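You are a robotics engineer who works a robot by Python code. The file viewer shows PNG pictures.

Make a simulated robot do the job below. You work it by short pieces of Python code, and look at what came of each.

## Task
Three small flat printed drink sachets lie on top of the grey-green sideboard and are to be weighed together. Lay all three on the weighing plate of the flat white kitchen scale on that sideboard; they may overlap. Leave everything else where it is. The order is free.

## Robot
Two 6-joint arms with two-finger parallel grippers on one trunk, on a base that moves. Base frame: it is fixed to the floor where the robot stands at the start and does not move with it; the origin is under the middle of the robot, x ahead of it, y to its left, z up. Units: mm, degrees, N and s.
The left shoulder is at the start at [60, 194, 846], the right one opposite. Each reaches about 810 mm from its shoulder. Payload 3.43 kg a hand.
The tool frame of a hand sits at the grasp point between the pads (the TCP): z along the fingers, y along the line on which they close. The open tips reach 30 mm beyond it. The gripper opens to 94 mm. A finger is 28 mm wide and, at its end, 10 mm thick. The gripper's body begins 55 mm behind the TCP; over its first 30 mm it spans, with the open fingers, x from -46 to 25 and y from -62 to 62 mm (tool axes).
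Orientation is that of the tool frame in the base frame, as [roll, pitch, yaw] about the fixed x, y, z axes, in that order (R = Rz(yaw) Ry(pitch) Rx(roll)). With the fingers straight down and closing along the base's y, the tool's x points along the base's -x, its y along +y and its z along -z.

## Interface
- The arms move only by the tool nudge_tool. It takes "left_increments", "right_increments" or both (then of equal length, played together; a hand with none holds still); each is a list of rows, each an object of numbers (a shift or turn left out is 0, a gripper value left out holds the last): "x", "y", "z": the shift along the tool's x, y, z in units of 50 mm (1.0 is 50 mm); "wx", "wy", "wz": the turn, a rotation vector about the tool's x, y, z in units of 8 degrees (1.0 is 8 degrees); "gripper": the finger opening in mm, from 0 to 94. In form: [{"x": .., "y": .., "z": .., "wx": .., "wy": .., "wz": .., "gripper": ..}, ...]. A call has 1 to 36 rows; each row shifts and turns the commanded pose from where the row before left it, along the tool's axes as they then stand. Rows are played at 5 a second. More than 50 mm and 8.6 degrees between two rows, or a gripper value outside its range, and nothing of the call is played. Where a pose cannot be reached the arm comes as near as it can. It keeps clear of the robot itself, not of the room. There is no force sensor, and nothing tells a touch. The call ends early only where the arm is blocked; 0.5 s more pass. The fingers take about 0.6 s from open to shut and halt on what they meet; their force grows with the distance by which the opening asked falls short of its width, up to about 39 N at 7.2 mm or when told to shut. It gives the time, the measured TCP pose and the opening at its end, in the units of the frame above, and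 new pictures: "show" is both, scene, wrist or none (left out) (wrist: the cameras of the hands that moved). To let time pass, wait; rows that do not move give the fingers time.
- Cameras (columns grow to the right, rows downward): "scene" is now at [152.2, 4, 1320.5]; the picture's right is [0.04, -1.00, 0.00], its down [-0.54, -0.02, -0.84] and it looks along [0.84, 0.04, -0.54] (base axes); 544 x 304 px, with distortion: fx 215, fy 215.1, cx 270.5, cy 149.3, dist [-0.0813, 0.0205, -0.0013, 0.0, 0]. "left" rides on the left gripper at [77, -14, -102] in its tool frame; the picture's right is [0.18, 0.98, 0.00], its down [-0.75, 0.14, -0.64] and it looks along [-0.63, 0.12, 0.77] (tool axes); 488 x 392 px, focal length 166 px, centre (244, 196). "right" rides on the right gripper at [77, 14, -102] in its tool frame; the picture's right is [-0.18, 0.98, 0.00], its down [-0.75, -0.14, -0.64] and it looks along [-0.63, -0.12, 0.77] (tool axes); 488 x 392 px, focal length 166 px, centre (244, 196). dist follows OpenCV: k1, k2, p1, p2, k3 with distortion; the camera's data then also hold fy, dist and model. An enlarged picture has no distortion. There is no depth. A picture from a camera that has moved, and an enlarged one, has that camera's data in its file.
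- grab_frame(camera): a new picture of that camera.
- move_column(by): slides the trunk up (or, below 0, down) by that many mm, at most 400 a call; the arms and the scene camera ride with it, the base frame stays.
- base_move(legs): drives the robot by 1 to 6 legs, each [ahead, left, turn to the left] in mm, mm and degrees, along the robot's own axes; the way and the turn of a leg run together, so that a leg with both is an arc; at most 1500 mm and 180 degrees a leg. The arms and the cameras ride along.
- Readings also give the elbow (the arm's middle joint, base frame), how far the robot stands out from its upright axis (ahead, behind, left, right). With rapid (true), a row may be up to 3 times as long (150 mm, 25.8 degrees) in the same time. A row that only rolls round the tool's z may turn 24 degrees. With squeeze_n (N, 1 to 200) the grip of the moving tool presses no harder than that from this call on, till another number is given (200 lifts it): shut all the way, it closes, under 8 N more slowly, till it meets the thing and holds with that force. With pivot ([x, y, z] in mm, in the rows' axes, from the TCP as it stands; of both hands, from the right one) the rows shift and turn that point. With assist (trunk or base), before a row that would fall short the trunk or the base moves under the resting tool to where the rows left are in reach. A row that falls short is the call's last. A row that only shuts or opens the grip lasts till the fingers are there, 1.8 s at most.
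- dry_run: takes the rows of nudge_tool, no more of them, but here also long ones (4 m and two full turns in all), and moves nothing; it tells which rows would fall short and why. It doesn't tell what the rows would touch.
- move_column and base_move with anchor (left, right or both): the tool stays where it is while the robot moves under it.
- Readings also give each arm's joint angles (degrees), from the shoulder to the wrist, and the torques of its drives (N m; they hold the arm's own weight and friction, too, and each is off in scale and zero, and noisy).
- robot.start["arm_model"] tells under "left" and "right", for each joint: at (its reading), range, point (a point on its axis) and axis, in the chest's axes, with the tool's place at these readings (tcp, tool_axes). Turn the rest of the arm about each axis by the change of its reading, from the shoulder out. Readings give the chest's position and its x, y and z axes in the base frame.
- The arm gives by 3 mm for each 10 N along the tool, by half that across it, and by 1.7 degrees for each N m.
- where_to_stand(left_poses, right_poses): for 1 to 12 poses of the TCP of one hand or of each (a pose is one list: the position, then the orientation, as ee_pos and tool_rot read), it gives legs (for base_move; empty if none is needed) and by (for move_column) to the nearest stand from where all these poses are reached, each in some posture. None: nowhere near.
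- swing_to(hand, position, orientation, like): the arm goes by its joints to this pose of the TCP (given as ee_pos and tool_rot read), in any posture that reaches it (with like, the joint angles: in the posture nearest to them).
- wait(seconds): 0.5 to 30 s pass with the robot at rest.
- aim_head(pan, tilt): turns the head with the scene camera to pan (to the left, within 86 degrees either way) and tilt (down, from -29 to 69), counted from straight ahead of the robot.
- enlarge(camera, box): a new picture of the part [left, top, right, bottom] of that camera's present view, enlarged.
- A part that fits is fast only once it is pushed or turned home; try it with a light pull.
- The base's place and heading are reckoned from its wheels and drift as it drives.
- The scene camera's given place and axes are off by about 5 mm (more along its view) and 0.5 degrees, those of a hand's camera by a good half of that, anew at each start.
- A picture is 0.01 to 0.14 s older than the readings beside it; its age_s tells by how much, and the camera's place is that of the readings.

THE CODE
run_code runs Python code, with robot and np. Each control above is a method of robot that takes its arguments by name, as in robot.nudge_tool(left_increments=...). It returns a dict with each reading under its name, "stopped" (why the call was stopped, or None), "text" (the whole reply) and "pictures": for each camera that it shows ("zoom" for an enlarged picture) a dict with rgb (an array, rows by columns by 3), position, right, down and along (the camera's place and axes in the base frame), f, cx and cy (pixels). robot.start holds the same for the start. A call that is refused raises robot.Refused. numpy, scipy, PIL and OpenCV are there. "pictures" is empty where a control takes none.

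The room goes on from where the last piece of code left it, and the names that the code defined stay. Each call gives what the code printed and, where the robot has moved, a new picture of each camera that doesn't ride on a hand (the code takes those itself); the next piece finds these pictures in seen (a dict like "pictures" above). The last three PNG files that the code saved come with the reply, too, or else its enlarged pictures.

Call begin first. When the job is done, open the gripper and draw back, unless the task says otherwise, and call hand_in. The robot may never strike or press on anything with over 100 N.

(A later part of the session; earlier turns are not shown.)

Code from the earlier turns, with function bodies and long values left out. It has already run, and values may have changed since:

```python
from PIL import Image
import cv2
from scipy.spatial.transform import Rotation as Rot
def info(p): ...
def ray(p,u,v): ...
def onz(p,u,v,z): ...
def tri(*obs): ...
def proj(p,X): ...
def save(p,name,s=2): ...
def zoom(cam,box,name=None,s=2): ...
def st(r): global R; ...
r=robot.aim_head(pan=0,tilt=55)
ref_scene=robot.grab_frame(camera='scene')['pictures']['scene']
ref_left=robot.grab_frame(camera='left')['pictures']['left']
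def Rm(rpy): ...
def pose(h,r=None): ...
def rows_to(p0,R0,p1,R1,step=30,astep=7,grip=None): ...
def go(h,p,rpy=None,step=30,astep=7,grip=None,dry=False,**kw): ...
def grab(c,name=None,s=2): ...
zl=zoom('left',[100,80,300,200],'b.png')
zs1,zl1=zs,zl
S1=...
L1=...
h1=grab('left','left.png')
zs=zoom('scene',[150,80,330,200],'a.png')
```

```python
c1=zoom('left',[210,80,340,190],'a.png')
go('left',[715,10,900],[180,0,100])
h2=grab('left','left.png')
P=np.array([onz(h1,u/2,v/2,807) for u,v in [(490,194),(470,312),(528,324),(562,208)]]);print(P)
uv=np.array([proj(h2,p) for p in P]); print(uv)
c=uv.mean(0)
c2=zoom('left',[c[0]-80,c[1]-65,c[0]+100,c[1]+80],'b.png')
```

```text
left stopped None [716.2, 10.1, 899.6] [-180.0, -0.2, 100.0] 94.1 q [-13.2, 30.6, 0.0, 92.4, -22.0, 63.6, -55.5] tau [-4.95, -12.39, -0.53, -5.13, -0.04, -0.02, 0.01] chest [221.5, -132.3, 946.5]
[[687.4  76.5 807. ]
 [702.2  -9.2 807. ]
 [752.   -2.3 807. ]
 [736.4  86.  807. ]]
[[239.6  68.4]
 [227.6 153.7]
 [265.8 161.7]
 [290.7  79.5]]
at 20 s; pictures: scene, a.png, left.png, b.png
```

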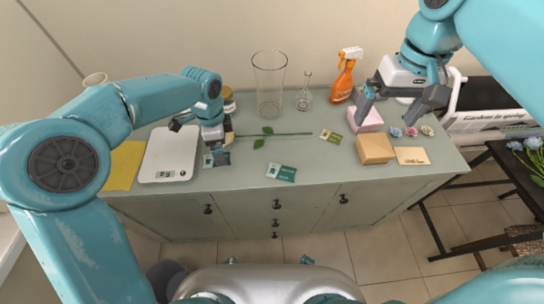

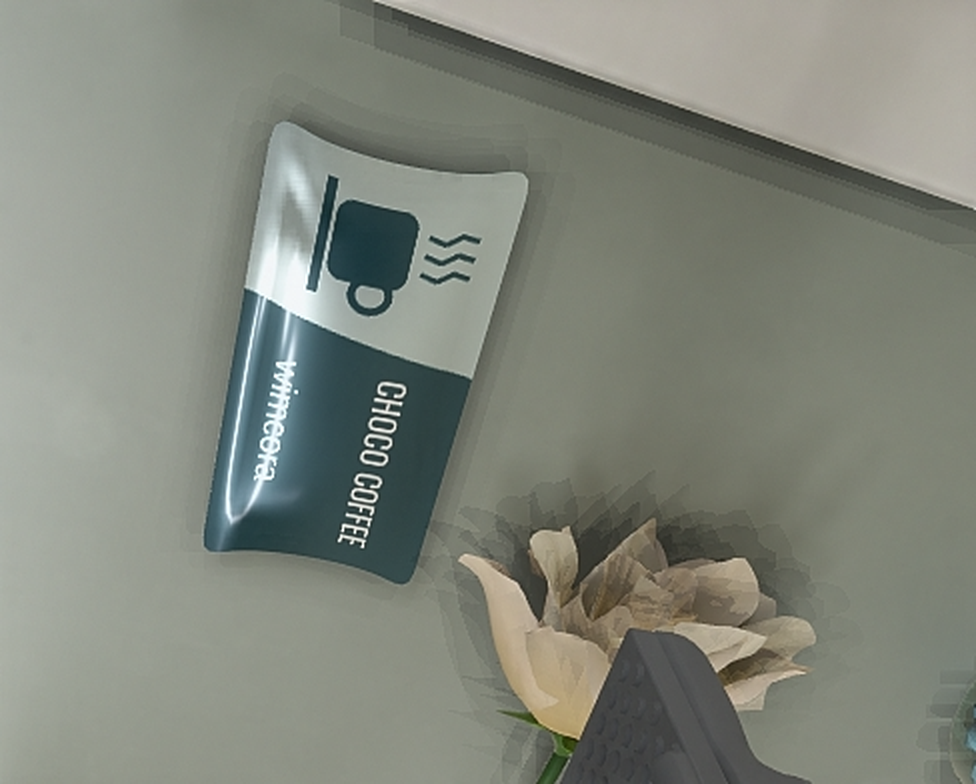

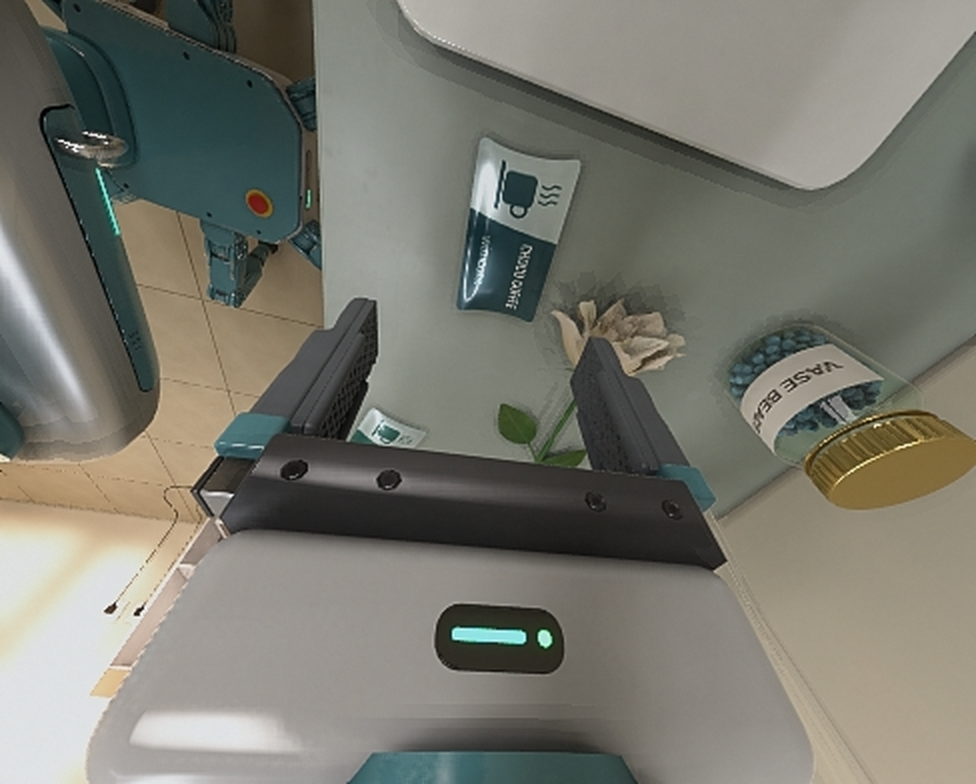

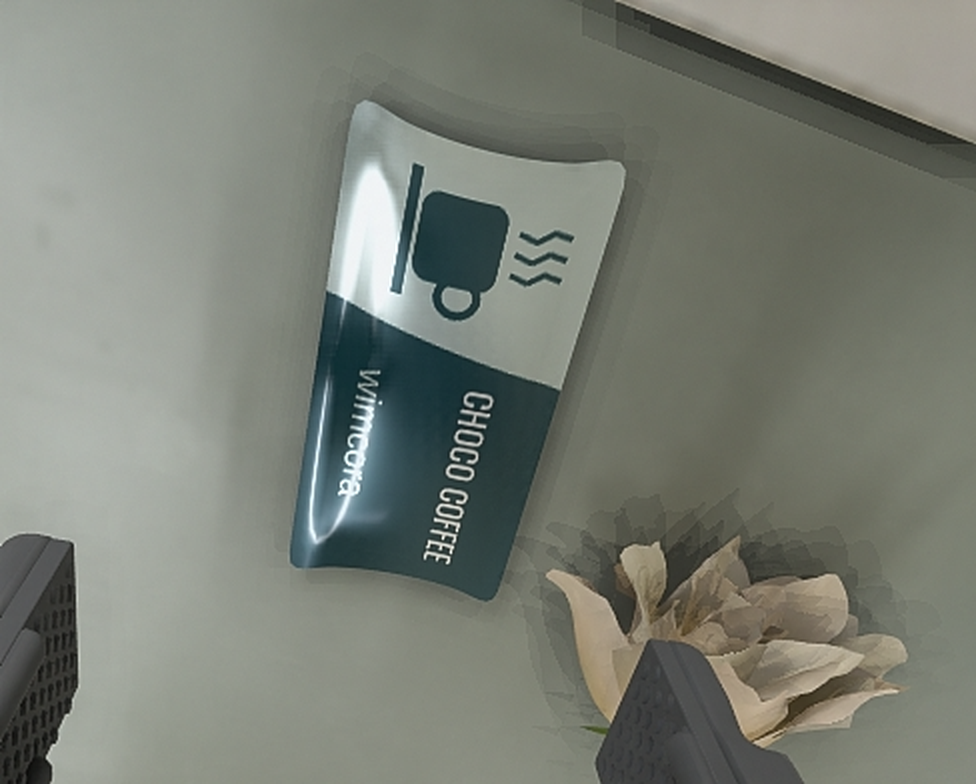

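```python
go('left',[700,110,900],[180,0,100])
h3=grab('left','left.png')
uv=np.array([proj(h3,p) for p in P]); print(uv)
c=uv.mean(0)
c3=zoom('left',[c[0]-60,c[1]-50,c[0]+70,c[1]+55],'b.png')
```

```text
left stopped None [698.7, 109.5, 900.1] [179.7, 0.0, 100.0] 94.1 q [-1.0, 23.1, 0.0, 97.4, -23.0, 61.7, -67.4] tau [-4.34, -11.5, -0.39, -5.01, 0.08, -0.08, -0.02] chest [221.7, -132.8, 946.5]
[[225.7 164.3]
 [219.4 210.6]
 [249.1 215.2]
 [262.7 169.8]]
at 21 s; pictures: scene, left.png, b.png
```

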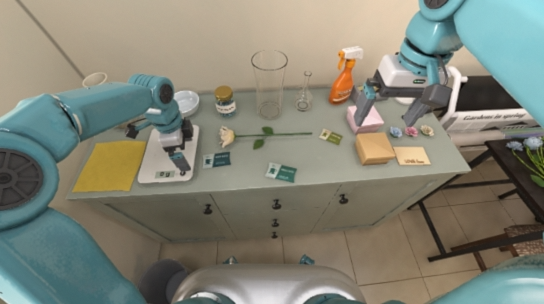

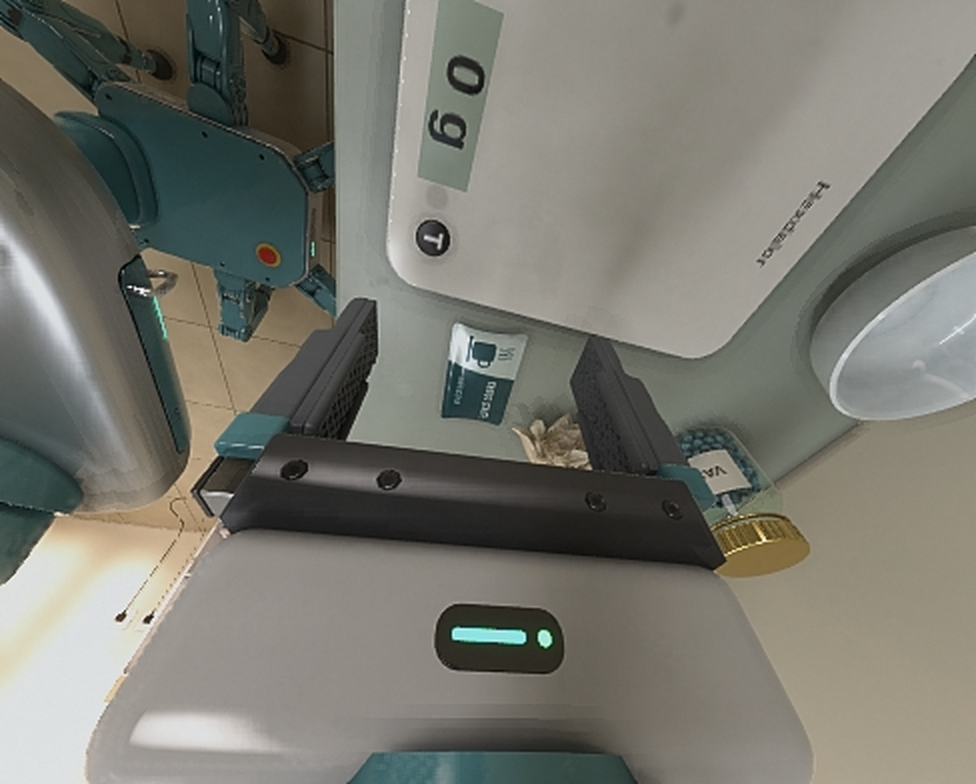

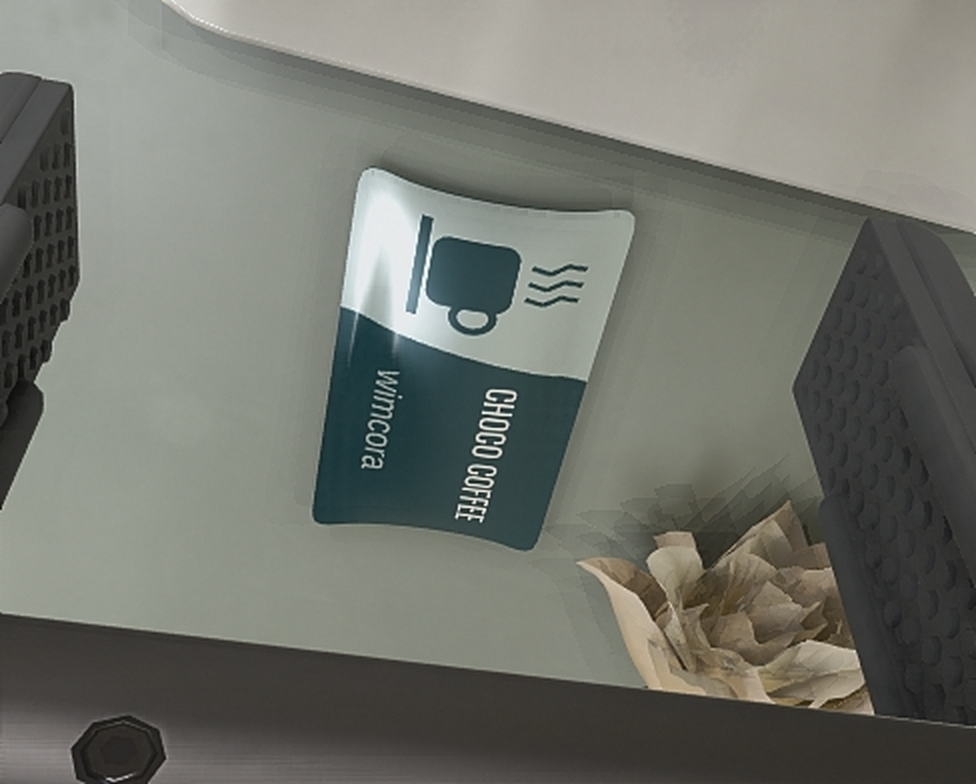

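```python
def T(*o): 
    X,e=tri(*[(p,u/2,v/2) for p,(u,v) in o]); return X,e
F=dict(edge_near=[(245,288),(326,291),(340,307)],edge_far=[(471,379),(560,390),(587,381)],
 handle=[(369,297),(456,301),(472,318)],bar_top=[(334,177),(419,164),(428,216)],
 petal=[(459,559),(546,574),(577,563)],petal2=[(654,519),(739,536),(788,501)],petal3=[(568,526),(658,542),(692,533)],
 c_nl=[(276,119),(356,97),(363,165)],c_fl=[(531,171),(628,160),(638,210)],c_nr=[(203,550),(288,567),(311,522)],c_fr=[(411,587),(495,604),(537,552)])
for k,v in F.items(): print(k,T((c1,v[0]),(c2,v[1]),(c3,v[2])))
print('T',T((h1,(479,74)),(h3,(433,238))))
print('T',T((h1,(479,74)),(h3,(433,238)),(ref_left,(601,261))))
print('scale',[onz(h3,u/2,v/2,825) for u,v in [(388,240),(405,0),(440,298),(680,357),(735,335),(975,55)]])
print('scale',[onz(ref_left,u/2,v/2,825) for u,v in [(582,238),(708,250),(548,375),(650,378)]])
```

```text
edge_near (array([693.3,  44.8, 797.2]), [0.6, 0.5, 0.4])
edge_far (array([746.9,  44.5, 796.5]), [0.8, 0.5, 0.4])
handle (array([718.3,  52.8, 799.2]), [0.6, 0.4, 0.4])
bar_top (array([702.7,  71.1, 798.5]), [0.8, 0.6, 0.5])
petal (array([757.1,  12.5, 816.6]), [0.7, 0.5, 0.4])
petal2 (array([801.9,  30.8, 799. ]), [0.7, 0.4, 0.4])
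petal3 (array([777.2,  27.5, 814.6]), [0.7, 0.4, 0.4])
c_nl (array([688.4,  76.2, 797.1]), [0.7, 0.6, 0.5])
c_fl (array([739.1,  85.6, 797.6]), [0.7, 0.4, 0.5])
c_nr (array([704.3, -16.7, 795. ]), [0.3, 0.4, 0.2])
c_fr (array([756.9,  -8. , 794.5]), [0.6, 0.4, 0.5])
T (array([661.8, 128.2, 812.1]), [0.4, 0.4])
T (array([664. , 128.9, 822.3]), [2.5, 2.7, 3.7])
scale [array([642. , 123.3, 825. ]), array([634. , 204.2, 825. ]), array([674.5, 102.9, 825. ]), array([828. , 118.3, 825. ]), array([848.1, 142.8, 825. ]), array([836.7, 266.4, 825. ])]
scale [array([644.9,  93.1, 825. ]), array([630. , 254.6, 825. ]), array([856.1, 114. , 825. ]), array([831.9, 282.1, 825. ])]
at 21 s; pictures: none, as the robot has not moved
```

```python
go('left',[720.5,40,885],[180,0,100.3],grip=66)
go('left',[720.5,40,848],[180,0,100.3],step=12)
h4=grab('left','left.png')
c4=zoom('left',[165,85,335,220],'b.png')
zs=zoom('scene',[170,110,270,180],'a.png')
```

```text
left stopped None [721.2, 40.1, 885.2] [-179.7, -0.1, 100.3] 66.4 q [-8.8, 31.0, 0.0, 92.7, -22.6, 61.8, -58.8] tau [-4.59, -12.98, -0.52, -4.6, -0.01, -0.05, -0.06] chest [221.2, -132.0, 946.5]
left stopped None [719.3, 39.4, 847.2] [179.7, 0.1, 100.3] 66.4 q [-7.2, 33.2, 0.0, 96.8, -24.5, 55.0, -57.2] tau [-5.03, -12.84, -0.22, -4.84, 0.01, -0.04, 0.03] chest [221.1, -132.4, 946.5]
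at 24 s; pictures: scene, left.png, b.png, a.png
```

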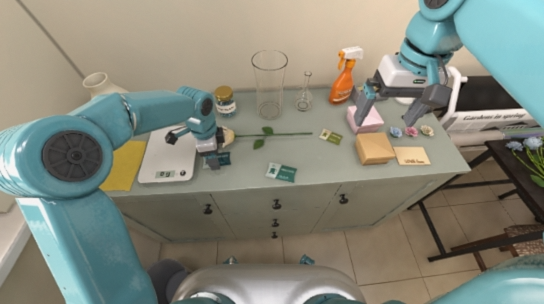

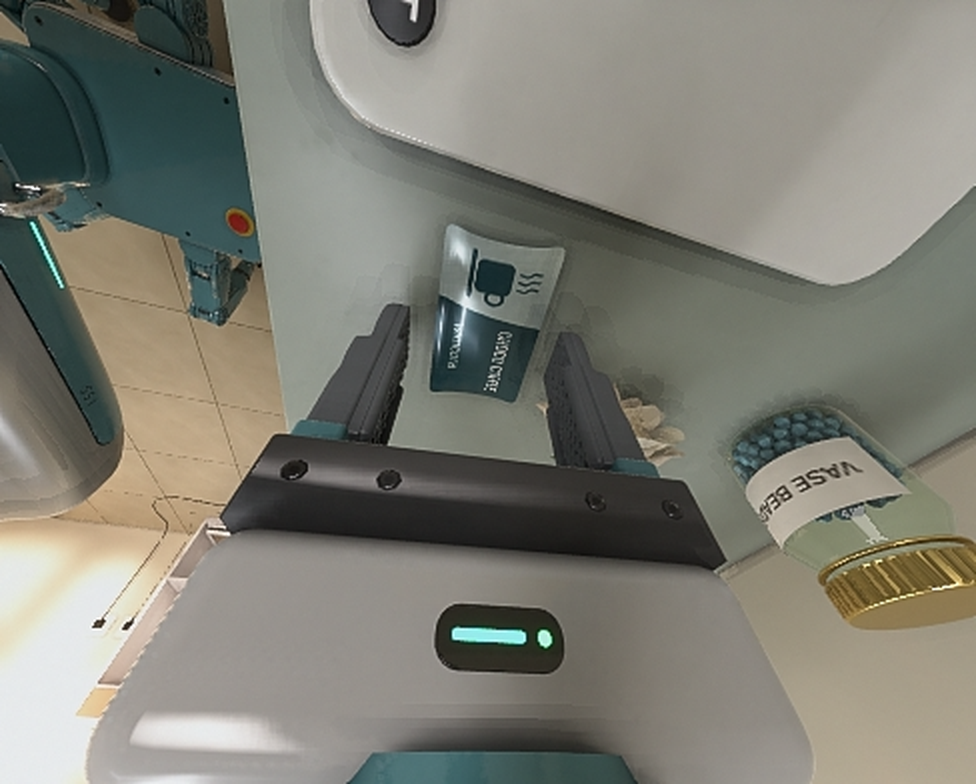

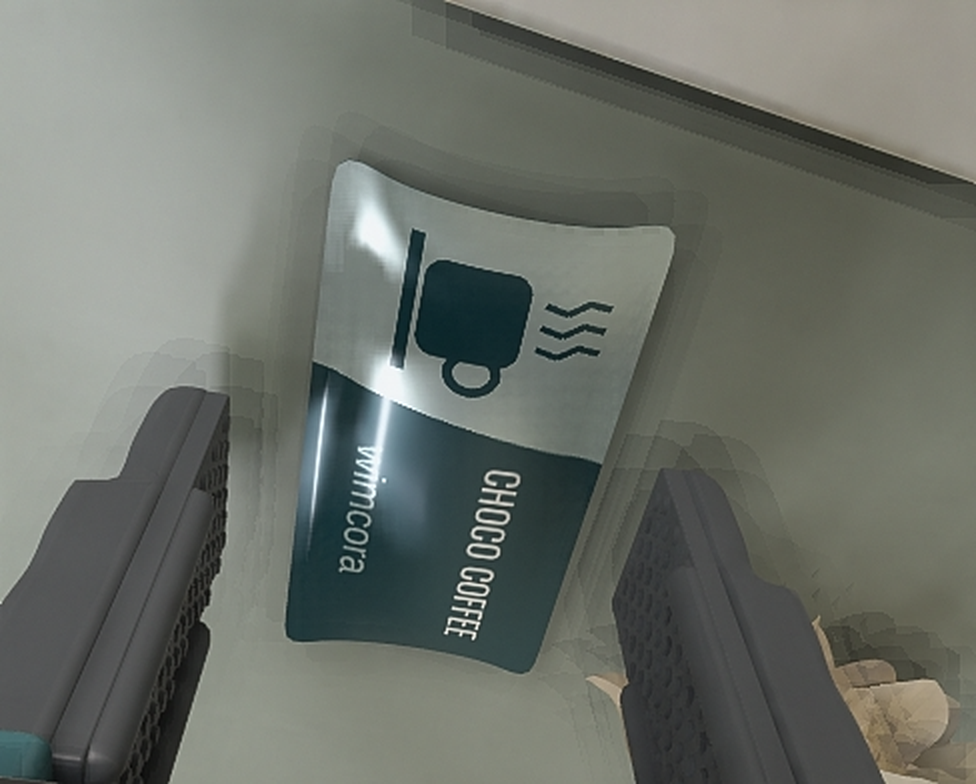

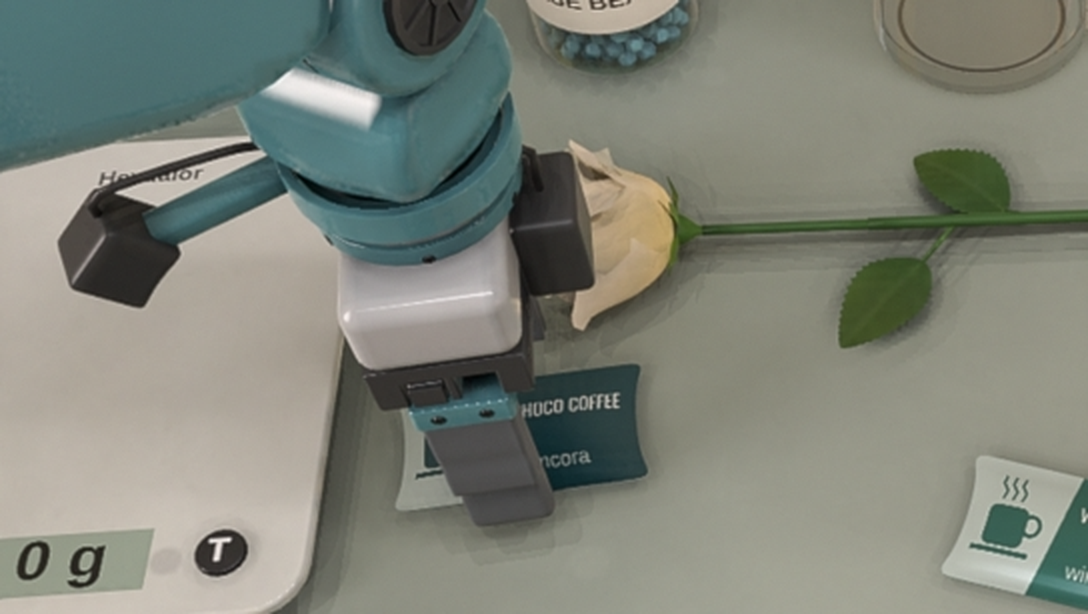

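```python
from scipy.optimize import least_squares
p0,R0=pose('left')
def tool2w(x): return p0+R0.apply(x)
for x in [(14,-33.2,30),(14,33.2,30),(-14,33.2,30),(-14,-33.2,30)]: print(x,2*proj(c4,tool2w(x)))
F['edge_near'].append((312,362));F['edge_far'].append((603,464));F['handle'].append((471,374));F['bar_top'].append((418,230));F['petal'].append((584,677))
views=[c1,c2,c3,c4]
obs=[]
for k in ['edge_near','edge_far','handle','bar_top','petal']:
    print(k,T(*zip(views,F[k])))
    for v,uv in zip(views,F[k]): obs.append((k,v,np.array(uv)/2))
obs+=[('edge_near',zl1,np.array([814,363])/2),('edge_far',zl1,np.array([797,450])/2),('petal',zl1,np.array([736,470])/2)]
for z in (795,800,805):
    print(z,[round(float(np.linalg.norm(onz(v,*(np.array(a)/2),z)-onz(v,*(np.array(b)/2),z))),1) for v,a,b in zip(views+[zl1],F['edge_near']+[(814,363)],F['edge_far']+[(797,450)])])
def corr(p,c):
    q=dict(p); B=np.array([p['right'],p['down'],p['along']]).T
    q['position']=p['position']+B@c[:3]
    B2=B@Rot.from_rotvec(c[3:6],degrees=True).as_matrix()
    q['right'],q['down'],q['along']=B2.T
    return q
keys=['edge_near','edge_far','handle','bar_top','petal']
vid={id(v):i for i,v in enumerate(views+[zl1])}
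def res(x):
    c=x[:6];X=x[6:21].reshape(-1,3);N=x[21:].reshape(-1,6); out=[c[:3]/3,c[3:]/0.3,(N[:,:3]/0.5).ravel(),(N[:,3:]/0.1).ravel()]
    for k,v,uv in obs: out.append((proj(corr(v,c+N[vid[id(v)]]),X[keys.index(k)])-uv)/0.7)
    return np.concatenate(out)
x0=np.r_[np.zeros(6),np.array([T(*zip(views,F[k]))[0] for k in keys]).ravel(),np.zeros(30)]
s=least_squares(res,x0); print(s.cost,np.round(s.x[:6],2).tolist()); print(s.x[6:21].reshape(-1,3))
```

```text
(14, -33.2, 30) [237.3 377.1]
(14, 33.2, 30) [666.6 451. ]
(-14, 33.2, 30) [614.6 592.1]
(-14, -33.2, 30) [230.6 533.4]
edge_near (array([693.6,  44.7, 797.2]), [0.6, 0.7, 0.3, 0.8])
edge_far (array([747.1,  44.8, 797.6]), [1.1, 0.7, 0.5, 1.5])
handle (array([718.6,  52.8, 799.3]), [0.8, 0.6, 0.2, 1.1])
bar_top (array([703. ,  71. , 798.3]), [0.8, 0.7, 0.2, 0.8])
petal (array([756.8,  13.2, 818.3]), [0.8, 0.6, 0.7, 1.1])
795 [53.7, 54.1, 53.9, 55.3, 53.4]
800 [52.7, 52.8, 52.6, 53.6, 52.8]
805 [51.7, 51.5, 51.3, 51.8, 52.2]
15.02241612647395 [0.75, -2.94, -2.66, 0.2, 0.12, 0.13]
[[693.1  50.6 799.6]
 [745.8  51.  800.8]
 [717.9  58.6 801.8]
 [702.4  76.7 801.1]
 [756.1  18.4 818.8]]
at 24 s; pictures: none, as the robot has not moved
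```

```python
def nud(h,rows,**kw):
    global R
    R=robot.nudge_tool(**{h+'_increments':rows},**kw); return R
def line(h):
    print(R['stopped'],R[h+'_ee_pos'],R[h+'_tool_rot'],R[h+'_width'],R[h+'_joint torques'])
go('left',[721,40,838],[180,0,100.3],step=5)
for i in range(3):
    nud('left',[dict(z=1.5/50)]); line('left')
c5=zoom('left',[165,85,335,220],'b.png')
```

```text
left stopped None [722.2, 40.3, 839.9] [-179.7, 0.1, 100.3] 66.4 q [-6.7, 34.5, 0.0, 96.3, -24.6, 54.6, -57.5] tau [-4.61, -12.93, -0.51, -4.38, -0.06, -0.08, 0.01] chest [221.1, -132.4, 946.5]
None [721.9, 40.2, 838.6] [-179.7, 0.1, 100.3] 66.4 [-4.81, -12.75, -0.51, -5.12, 0.03, -0.02, -0.01]
None [722.1, 41.1, 835.8] [-179.7, 0.1, 100.3] 66.4 [-4.54, -12.59, -0.5, -4.64, -0.01, -0.07, 0.02]
None [722.8, 41.6, 834.4] [-179.7, 0.1, 100.2] 66.4 [-4.63, -12.72, -0.33, -4.62, -0.06, -0.06, 0.01]
at 26 s; pictures: scene, b.png
```

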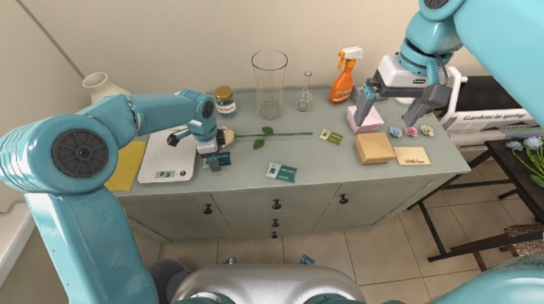

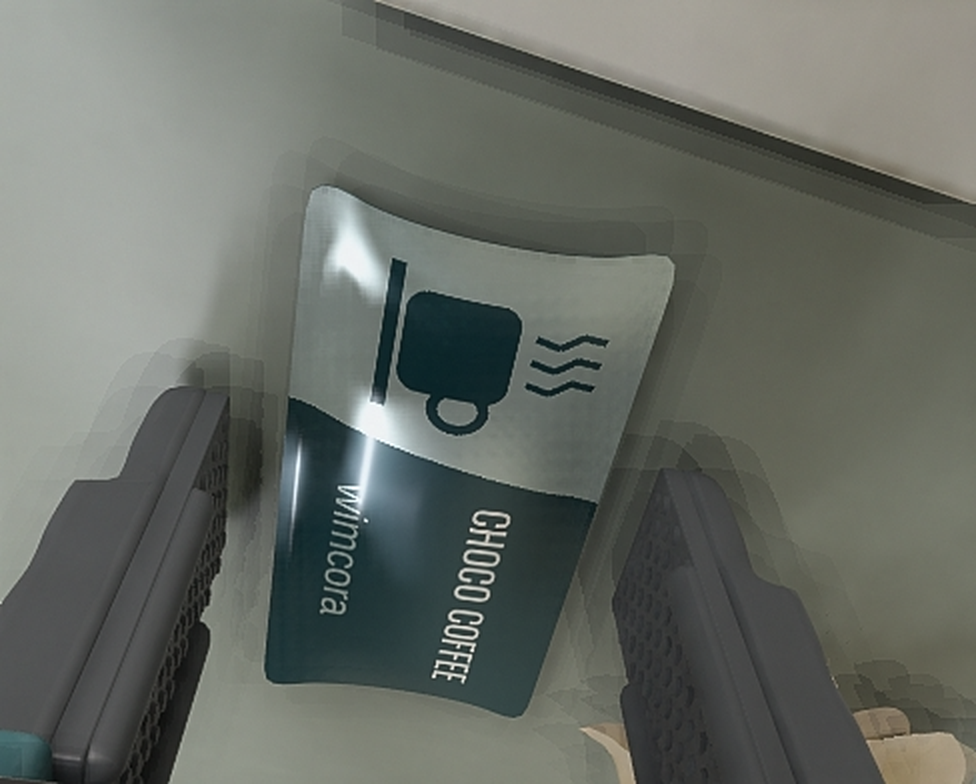

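```python
def touch(h,base,zmin,step=1.2,thr=1.0):
    for i in range(14):
        if R[h+'_ee_pos'][2]<zmin: print('zmin'); return False
        nud(h,[dict(z=step/50)]); line(h)
        t=R[h+'_joint torques']
        if R['stopped'] or (t[1]-base[0])+(t[3]-base[1])>thr: print('touch'); return True
    return False
touch('left',(-12.75,-4.7),824,thr=1.2)
c5=zoom('left',[165,85,335,220],'b.png')
```

```text
None [723.3, 41.5, 834.5] [-179.7, 0.1, 100.3] 66.4 [-4.84, -12.66, -0.33, -4.66, -0.04, -0.09, 0.01]
None [722.2, 40.1, 830.9] [-179.7, 0.1, 100.3] 66.4 [-4.68, -12.44, -0.46, -4.64, -0.03, -0.1, 0.01]
None [722.8, 41.0, 831.5] [-179.7, 0.1, 100.2] 66.4 [-4.52, -13.02, -0.32, -4.49, -0.02, -0.1, 0.03]
None [721.6, 40.8, 829.9] [-179.8, 0.1, 100.2] 65.8 [-4.43, -11.64, -0.56, -5.19, -0.07, -0.39, -0.04]
None [721.7, 40.8, 829.8] [-179.8, 0.1, 100.3] 65.6 [-4.12, -10.73, -0.5, -4.66, -0.17, -0.76, 0.06]
touch
at 29 s; pictures: scene, b.png
```

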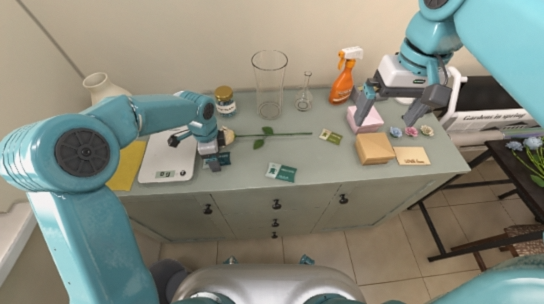

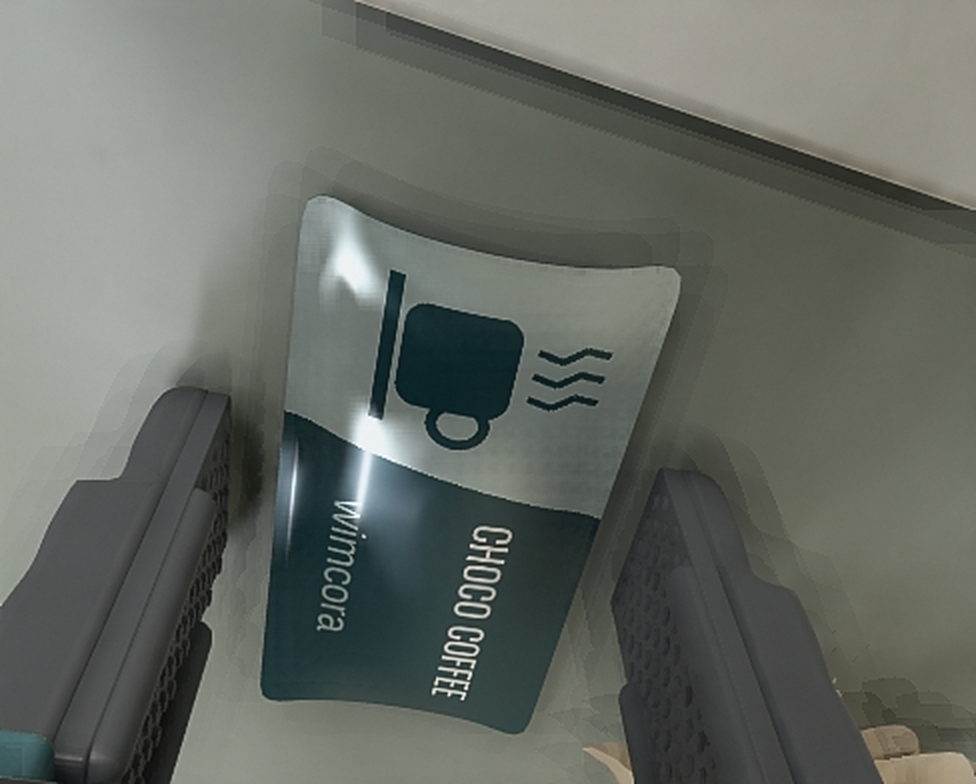

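```python
nud('left',[dict(z=-2.2/50)]); line('left')
nud('left',[dict(gripper=0)],squeeze_n=8); line('left')
nud('left',[dict(),dict()]); line('left')
c5=zoom('left',[165,85,335,220],'a.png')
if R['left_width']>35:
    nud('left',[dict(z=-5/50)]*4); line('left')
    c5=zoom('left',[165,85,335,220],'b.png')
```

```text
None [721.8, 40.8, 829.8] [-179.8, 0.1, 100.2] 66.0 [-4.43, -12.63, -0.51, -4.84, 0.09, 0.07, -0.03]
None [721.9, 40.9, 829.9] [-179.8, 0.1, 100.2] 51.4 [-4.78, -13.0, -0.6, -4.6, 0.08, 0.02, -0.02]
None [721.9, 40.9, 829.9] [-179.8, 0.1, 100.2] 51.4 [-4.97, -13.26, -0.57, -4.58, 0.02, -0.01, -0.06]
None [723.3, 40.6, 852.2] [-179.8, 0.1, 100.2] 51.4 [-4.75, -12.5, -0.41, -5.27, 0.07, 0.02, -0.02]
at 32 s; pictures: scene, a.png, b.png
```

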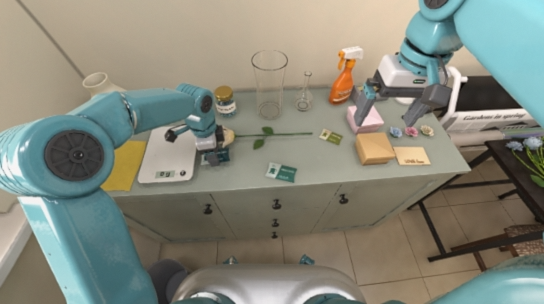

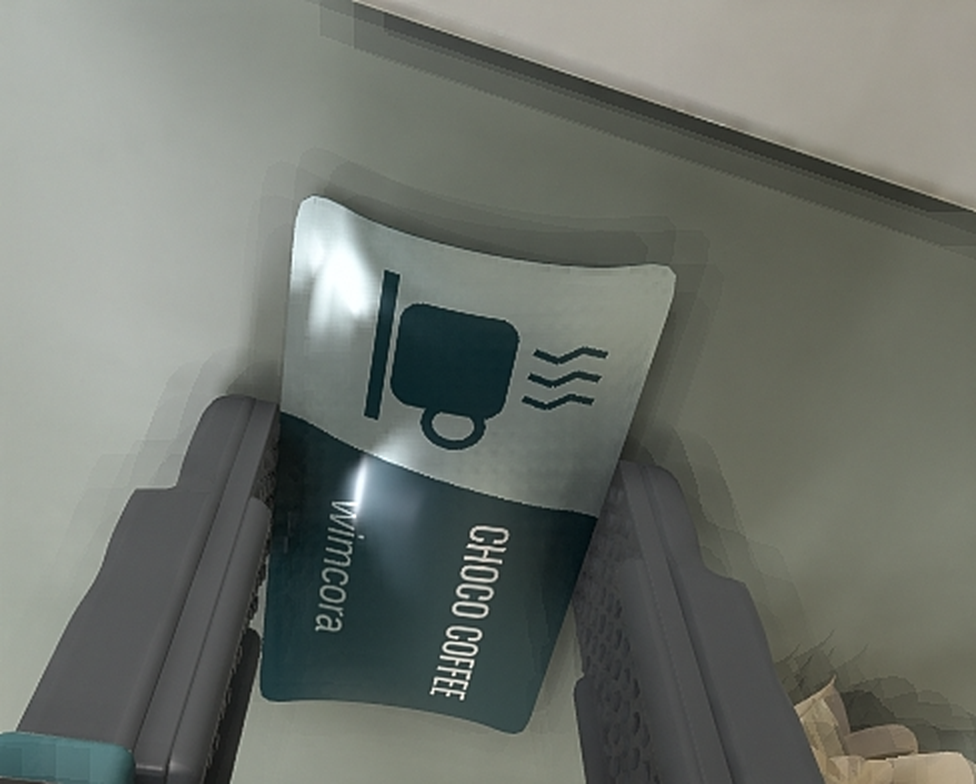

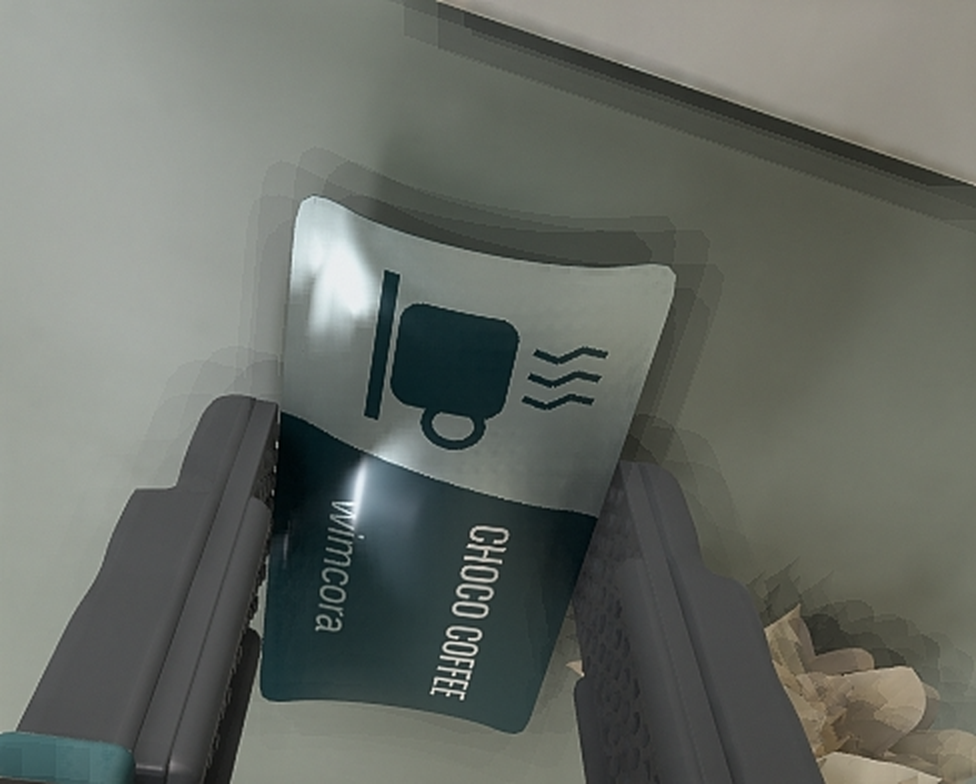

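```python
go('left',[722,42,900],[180,0,100.3],step=15)
go('left',[745,200,905],[180,0,184.5],step=20,astep=6)
h6=grab('left','left.png')
zs6=zoom('scene',[120,105,240,195],'a.png')
```

```text
left stopped None [720.5, 42.4, 898.5] [-179.8, 0.1, 100.2] 51.4 q [-9.2, 29.6, 0.0, 91.9, -22.1, 63.8, -59.6] tau [-5.03, -11.61, -0.61, -5.72, 0.08, 0.06, 0.02] chest [221.6, -132.4, 946.5]
left stopped None [744.2, 200.1, 903.9] [179.8, -0.1, -175.4] 51.4 q [9.2, 30.2, 0.0, 78.3, -21.3, 69.5, 2.8] tau [-4.87, -13.78, -0.39, -5.53, 0.03, -0.06, 0.03] chest [221.5, -132.2, 946.5]
at 37 s; pictures: scene, left.png, a.png
```

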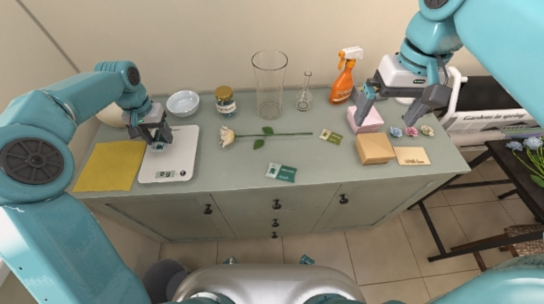

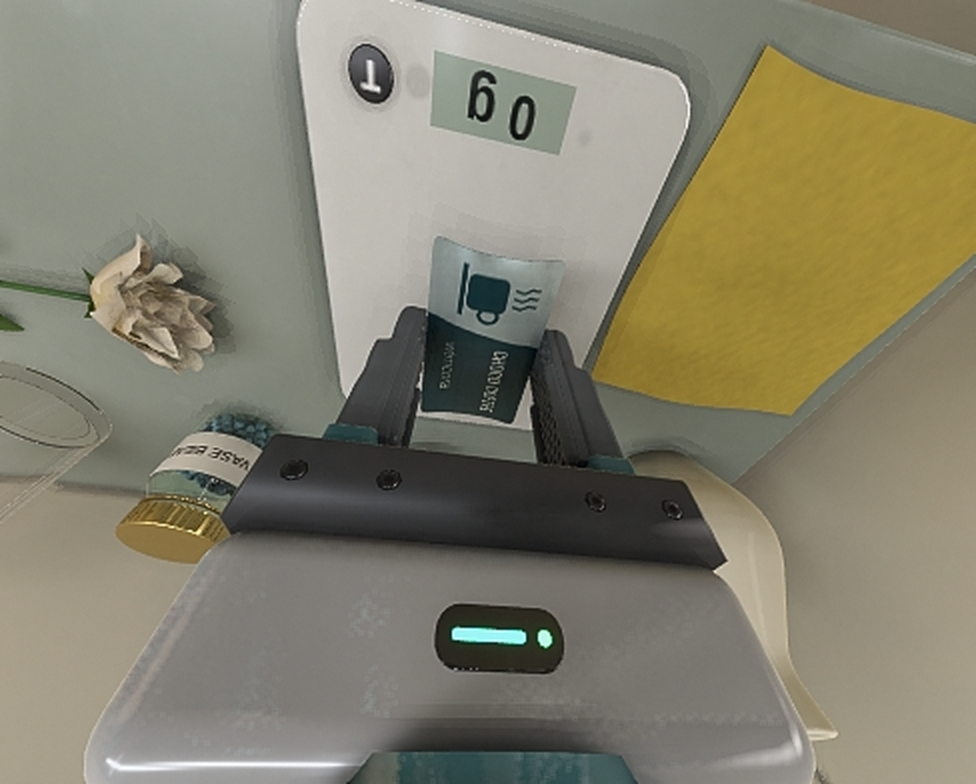

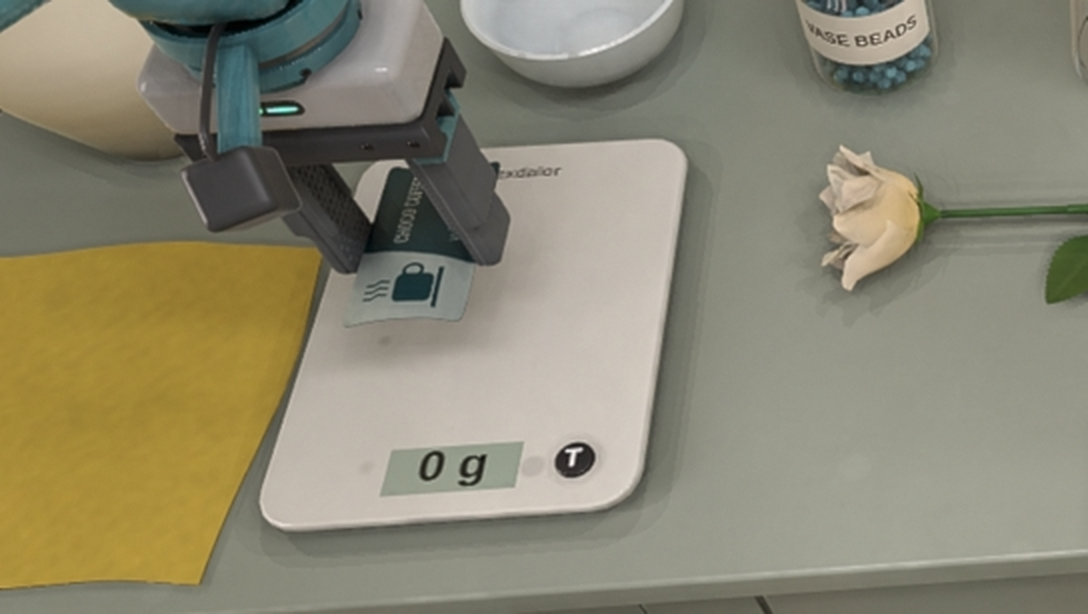

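```python
obs2=list(obs)
obs2+=[('edge_near',c5,None)][:0]
for k,v,uv in [('T',h1,(479,74)),('T',h3,(433,238)),('T',h6,(371,73)),('T',ref_left,(601,261)),
  ('d1',h6,(435,51)),('d1',h3,(416,177)),('d2',h6,(430,124)),('d2',h3,(467,192)),('d2',h1,(514,15)),('d3',h6,(559,155)),('d3',h3,(504,13))]:
    obs2.append((k,v,np.array(uv)/2))
keys2=keys+['T','d1','d2','d3']
def vkey(v): return tuple(np.round(v['position'],1))
vk=sorted({vkey(v) for k,v,uv in obs2}); nk=len(keys2)
def res2(x):
    c=x[:6];X=x[6:6+3*nk].reshape(-1,3);N=x[6+3*nk:].reshape(-1,6); out=[c[:3]/3,c[3:]/0.3,(N[:,:3]/0.6).ravel(),(N[:,3:]/0.1).ravel(),[(X[0,2]-802.5)/1,(X[1,2]-802.5)/1]]
    for k,v,uv in obs2: out.append((proj(corr(v,c+N[vk.index(vkey(v))]),X[keys2.index(k)])-uv)/0.6)
    return np.concatenate(out)
X0=np.array([tri(*[(v,*uv) for k,v,uv in obs2 if k==kk])[0] for kk in keys2])
s=least_squares(res2,np.r_[np.zeros(6),X0.ravel(),np.zeros(6*len(vk))]); print(s.cost,np.round(s.x[:6],2).tolist())
for k,X in zip(keys2,s.x[6:6+3*nk].reshape(-1,3)): print(k,X)
CL=s.x[:6].copy()
ZP=s.x[6:6+3*nk].reshape(-1,3)[-3:,2].mean()
def L(p,u,v,z): return onz(corr(p,CL),u/2,v/2,z)
print('near edge',L(h6,430,6,ZP),L(h6,650,64,ZP))
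print('right edge',L(h6,298,60,ZP),L(h6,341,380,ZP))
print('left edge',L(h6,684,140,ZP),L(h6,592,372,ZP))
print('far edge',L(h6,430,418,ZP),L(h6,525,429,ZP),L(h3,750,315,ZP),L(h3,975,57,ZP))
print('vase',L(ref_left,668,415,870),L(ref_left,752,492,1030), 'bowl',L(h3,812,350,850))
```

```text
21.666375650963428 [2.81, -1.88, -2.71, 0.13, -0.06, 0.18]
edge_near [694.8  50.8 802.1]
edge_far [747.1  50.9 802.9]
handle [719.4  58.6 804. ]
bar_top [704.1  76.6 803.3]
petal [757.3  18.6 820.9]
T [664.1 133.2 818.5]
d1 [652.3 159.8 837.2]
d2 [673.7 159.1 819.7]
d3 [669.3 217.6 822.8]
near edge [641.  154.6 826.6] [633.4 239.3 826.6]
right edge [667.9 107.7 826.6] [825.8 121.5 826.6]
left edge [650.3 266.9 826.6] [774.9 285.3 826.6]
far edge [846.3 186.2 826.6] [839.1 259.9 826.6] [846.4 160.  826.6] [838.8 269.7 826.6]
vase [865.  316.5 870. ] [ 836.7  338.9 1030. ] bowl [871.8 160.  850. ]
at 37 s; pictures: none, as the robot has not moved
```

```python
ZP=819
print('near edge',L(h6,430,6,ZP),L(h6,650,64,ZP))
print('right edge',L(h6,298,60,ZP),L(h6,341,380,ZP))
print('left edge',L(h6,684,140,ZP),L(h6,592,372,ZP))
print('far edge',L(h6,430,418,ZP),L(h6,525,429,ZP),L(h3,750,315,ZP),L(h3,975,57,ZP))
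print('vase top',T((corr(ref_left,CL),(753,494)),(ref_scene,(191,159))))
print('vase belly',T((corr(ref_left,CL),(715,435)),(ref_scene,(230,213))))
go('left',[785,226,870],[180,0,184.5],dry=True)
```

```text
near edge [640.  153.5 819. ] [632.1 241.7 819. ]
right edge [668.1 104.6 819. ] [832.6 119.  819. ]
left edge [649.7 270.4 819. ] [779.5 289.7 819. ]
far edge [853.9 186.3 819. ] [846.4 263.1 819. ] [853.9 158.8 819. ] [845.9 273.2 819. ]
vase top (array([883.6, 398.4, 999.1]), [2.6, 2.6])
vase belly (array([867.3, 384.9, 903.3]), [1.9, 1.9])
every row is in reach
at 37 s; pictures: scene
```

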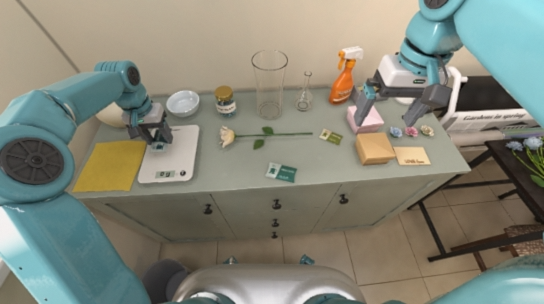

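```python
SC=np.array([744.5,196.5]); a=np.radians(5.1); eu=np.array([np.cos(a),np.sin(a)]); ev=np.array([-np.sin(a),np.cos(a)])
t=SC+42*eu+35*ev; print(t)
go('left',[*t,880],[180,0,185.1],step=15)
go('left',[*t,854],[180,0,185.1],step=7)
for i in range(2): nud('left',[dict(z=1.2/50)]); line('left')
h7=grab('left','left.png')
zs6=zoom('scene',[120,105,240,195],'a.png')
```

```text
[783.2 235.1]
left stopped None [783.5, 234.7, 881.1] [179.9, 0.0, -174.9] 51.4 q [13.1, 40.5, 0.0, 62.2, -20.5, 73.6, -2.6] tau [-6.08, -16.37, -0.59, -5.63, -0.07, -0.1, 0.03] chest [221.2, -132.5, 946.5]
left stopped None [783.4, 234.5, 854.1] [179.8, 0.0, -174.9] 51.4 q [14.0, 41.6, 0.0, 65.4, -21.0, 69.2, -1.8] tau [-5.43, -15.66, -0.65, -5.31, 0.04, -0.07, -0.04] chest [221.3, -132.6, 946.5]
None [784.0, 234.7, 852.5] [179.9, 0.0, -174.9] 51.4 [-4.92, -15.94, -0.39, -4.97, 0.04, 0.0, -0.02]
None [783.8, 235.3, 851.9] [179.8, 0.0, -174.9] 51.4 [-5.22, -16.05, -0.05, -5.07, -0.02, -0.1, 0.01]
at 41 s; pictures: scene, left.png, a.png
```

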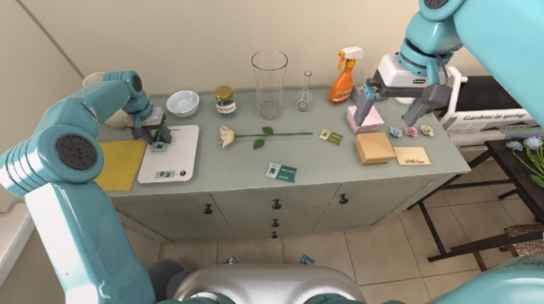

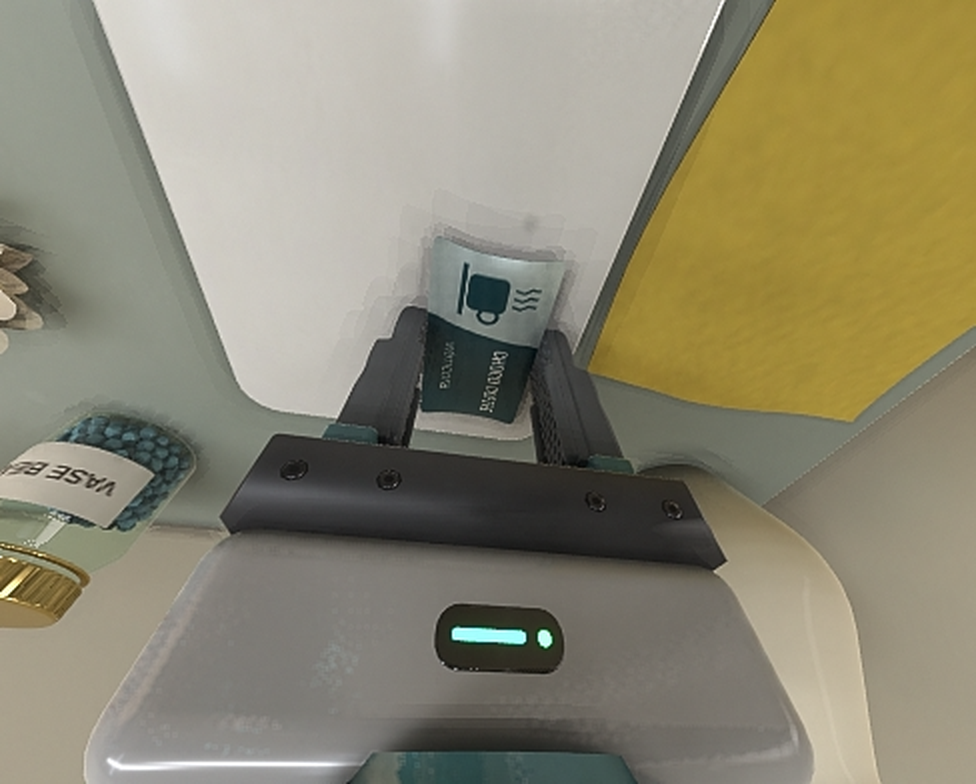

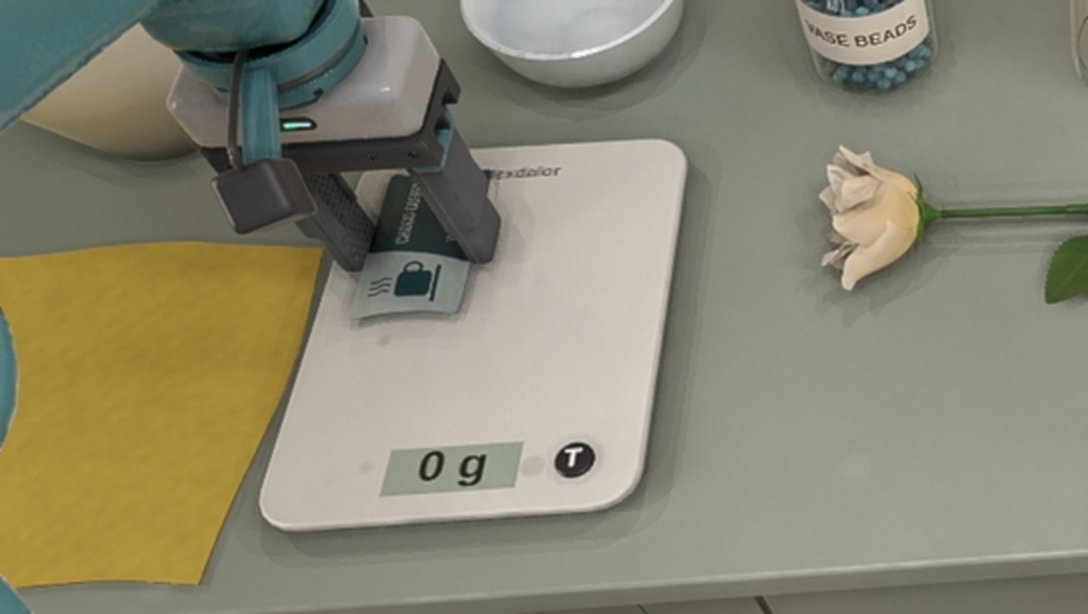

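```python
def disp():
    return zoom('scene',[140,158,196,190])['rgb']
def ddiff(a,b):
    d=np.abs(cv2.GaussianBlur(a.astype(float).mean(2),(0,0),2)-cv2.GaussianBlur(b.astype(float).mean(2),(0,0),2)); return int((d>45).sum())
d0=disp(); ims=[d0]
for i in range(5):
    nud('left',[dict(z=1.0/50),dict()]); line('left'); d=disp(); ims.append(d); n=ddiff(d,d0); print(n)
    t=R['left_joint torques']
    if n>100 or t[1]+t[3]>-19.5: break
Image.fromarray(np.vstack([im[::2,::2] for im in ims])).save('a.png')
```

```text
None [783.9, 234.9, 851.2] [179.8, 0.1, -174.9] 51.4 [-5.01, -16.1, -0.44, -5.18, -0.05, -0.09, 0.02]
0
None [783.5, 235.6, 848.9] [179.8, 0.0, -174.9] 51.4 [-5.15, -16.05, -0.47, -5.49, -0.01, -0.05, 0.02]
0
None [785.3, 236.8, 849.8] [179.8, 0.1, -174.9] 51.4 [-5.09, -15.8, -0.34, -5.94, 0.06, 0.06, -0.02]
0
None [783.9, 235.6, 847.6] [179.9, 0.0, -174.9] 51.4 [-5.67, -16.26, -0.48, -5.32, 0.07, 0.05, -0.02]
2506
at 43 s; pictures: scene, a.png
```

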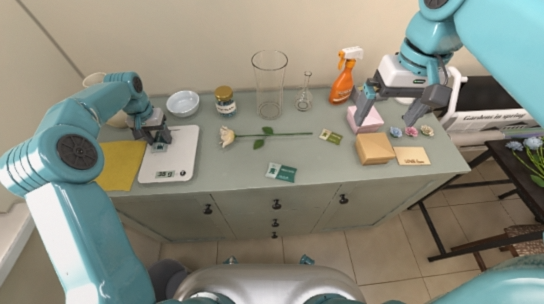

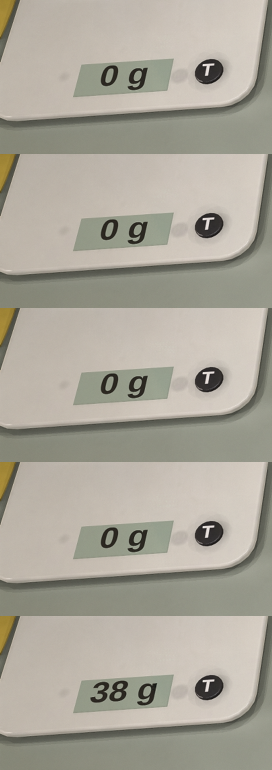

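```python
nud('left',[dict(z=-0.8/50)]); 
nud('left',[dict(gripper=60),dict()]); line('left')
nud('left',[dict(z=-5/50),dict(z=-10/50),dict(z=-20/50),dict(z=-25/50)]); line('left')
h8=grab('left','left.png')
zs6=zoom('scene',[120,105,240,195],'a.png')
```

```text
None [783.9, 236.0, 848.0] [179.9, 0.0, -174.9] 60.2 [-5.0, -15.81, -0.6, -5.62, 0.04, 0.07, -0.08]
None [784.0, 236.1, 908.4] [179.9, 0.0, -174.9] 60.2 [-4.95, -14.89, -0.41, -5.85, 0.04, 0.0, 0.03]
at 45 s; pictures: scene, left.png, a.png
```

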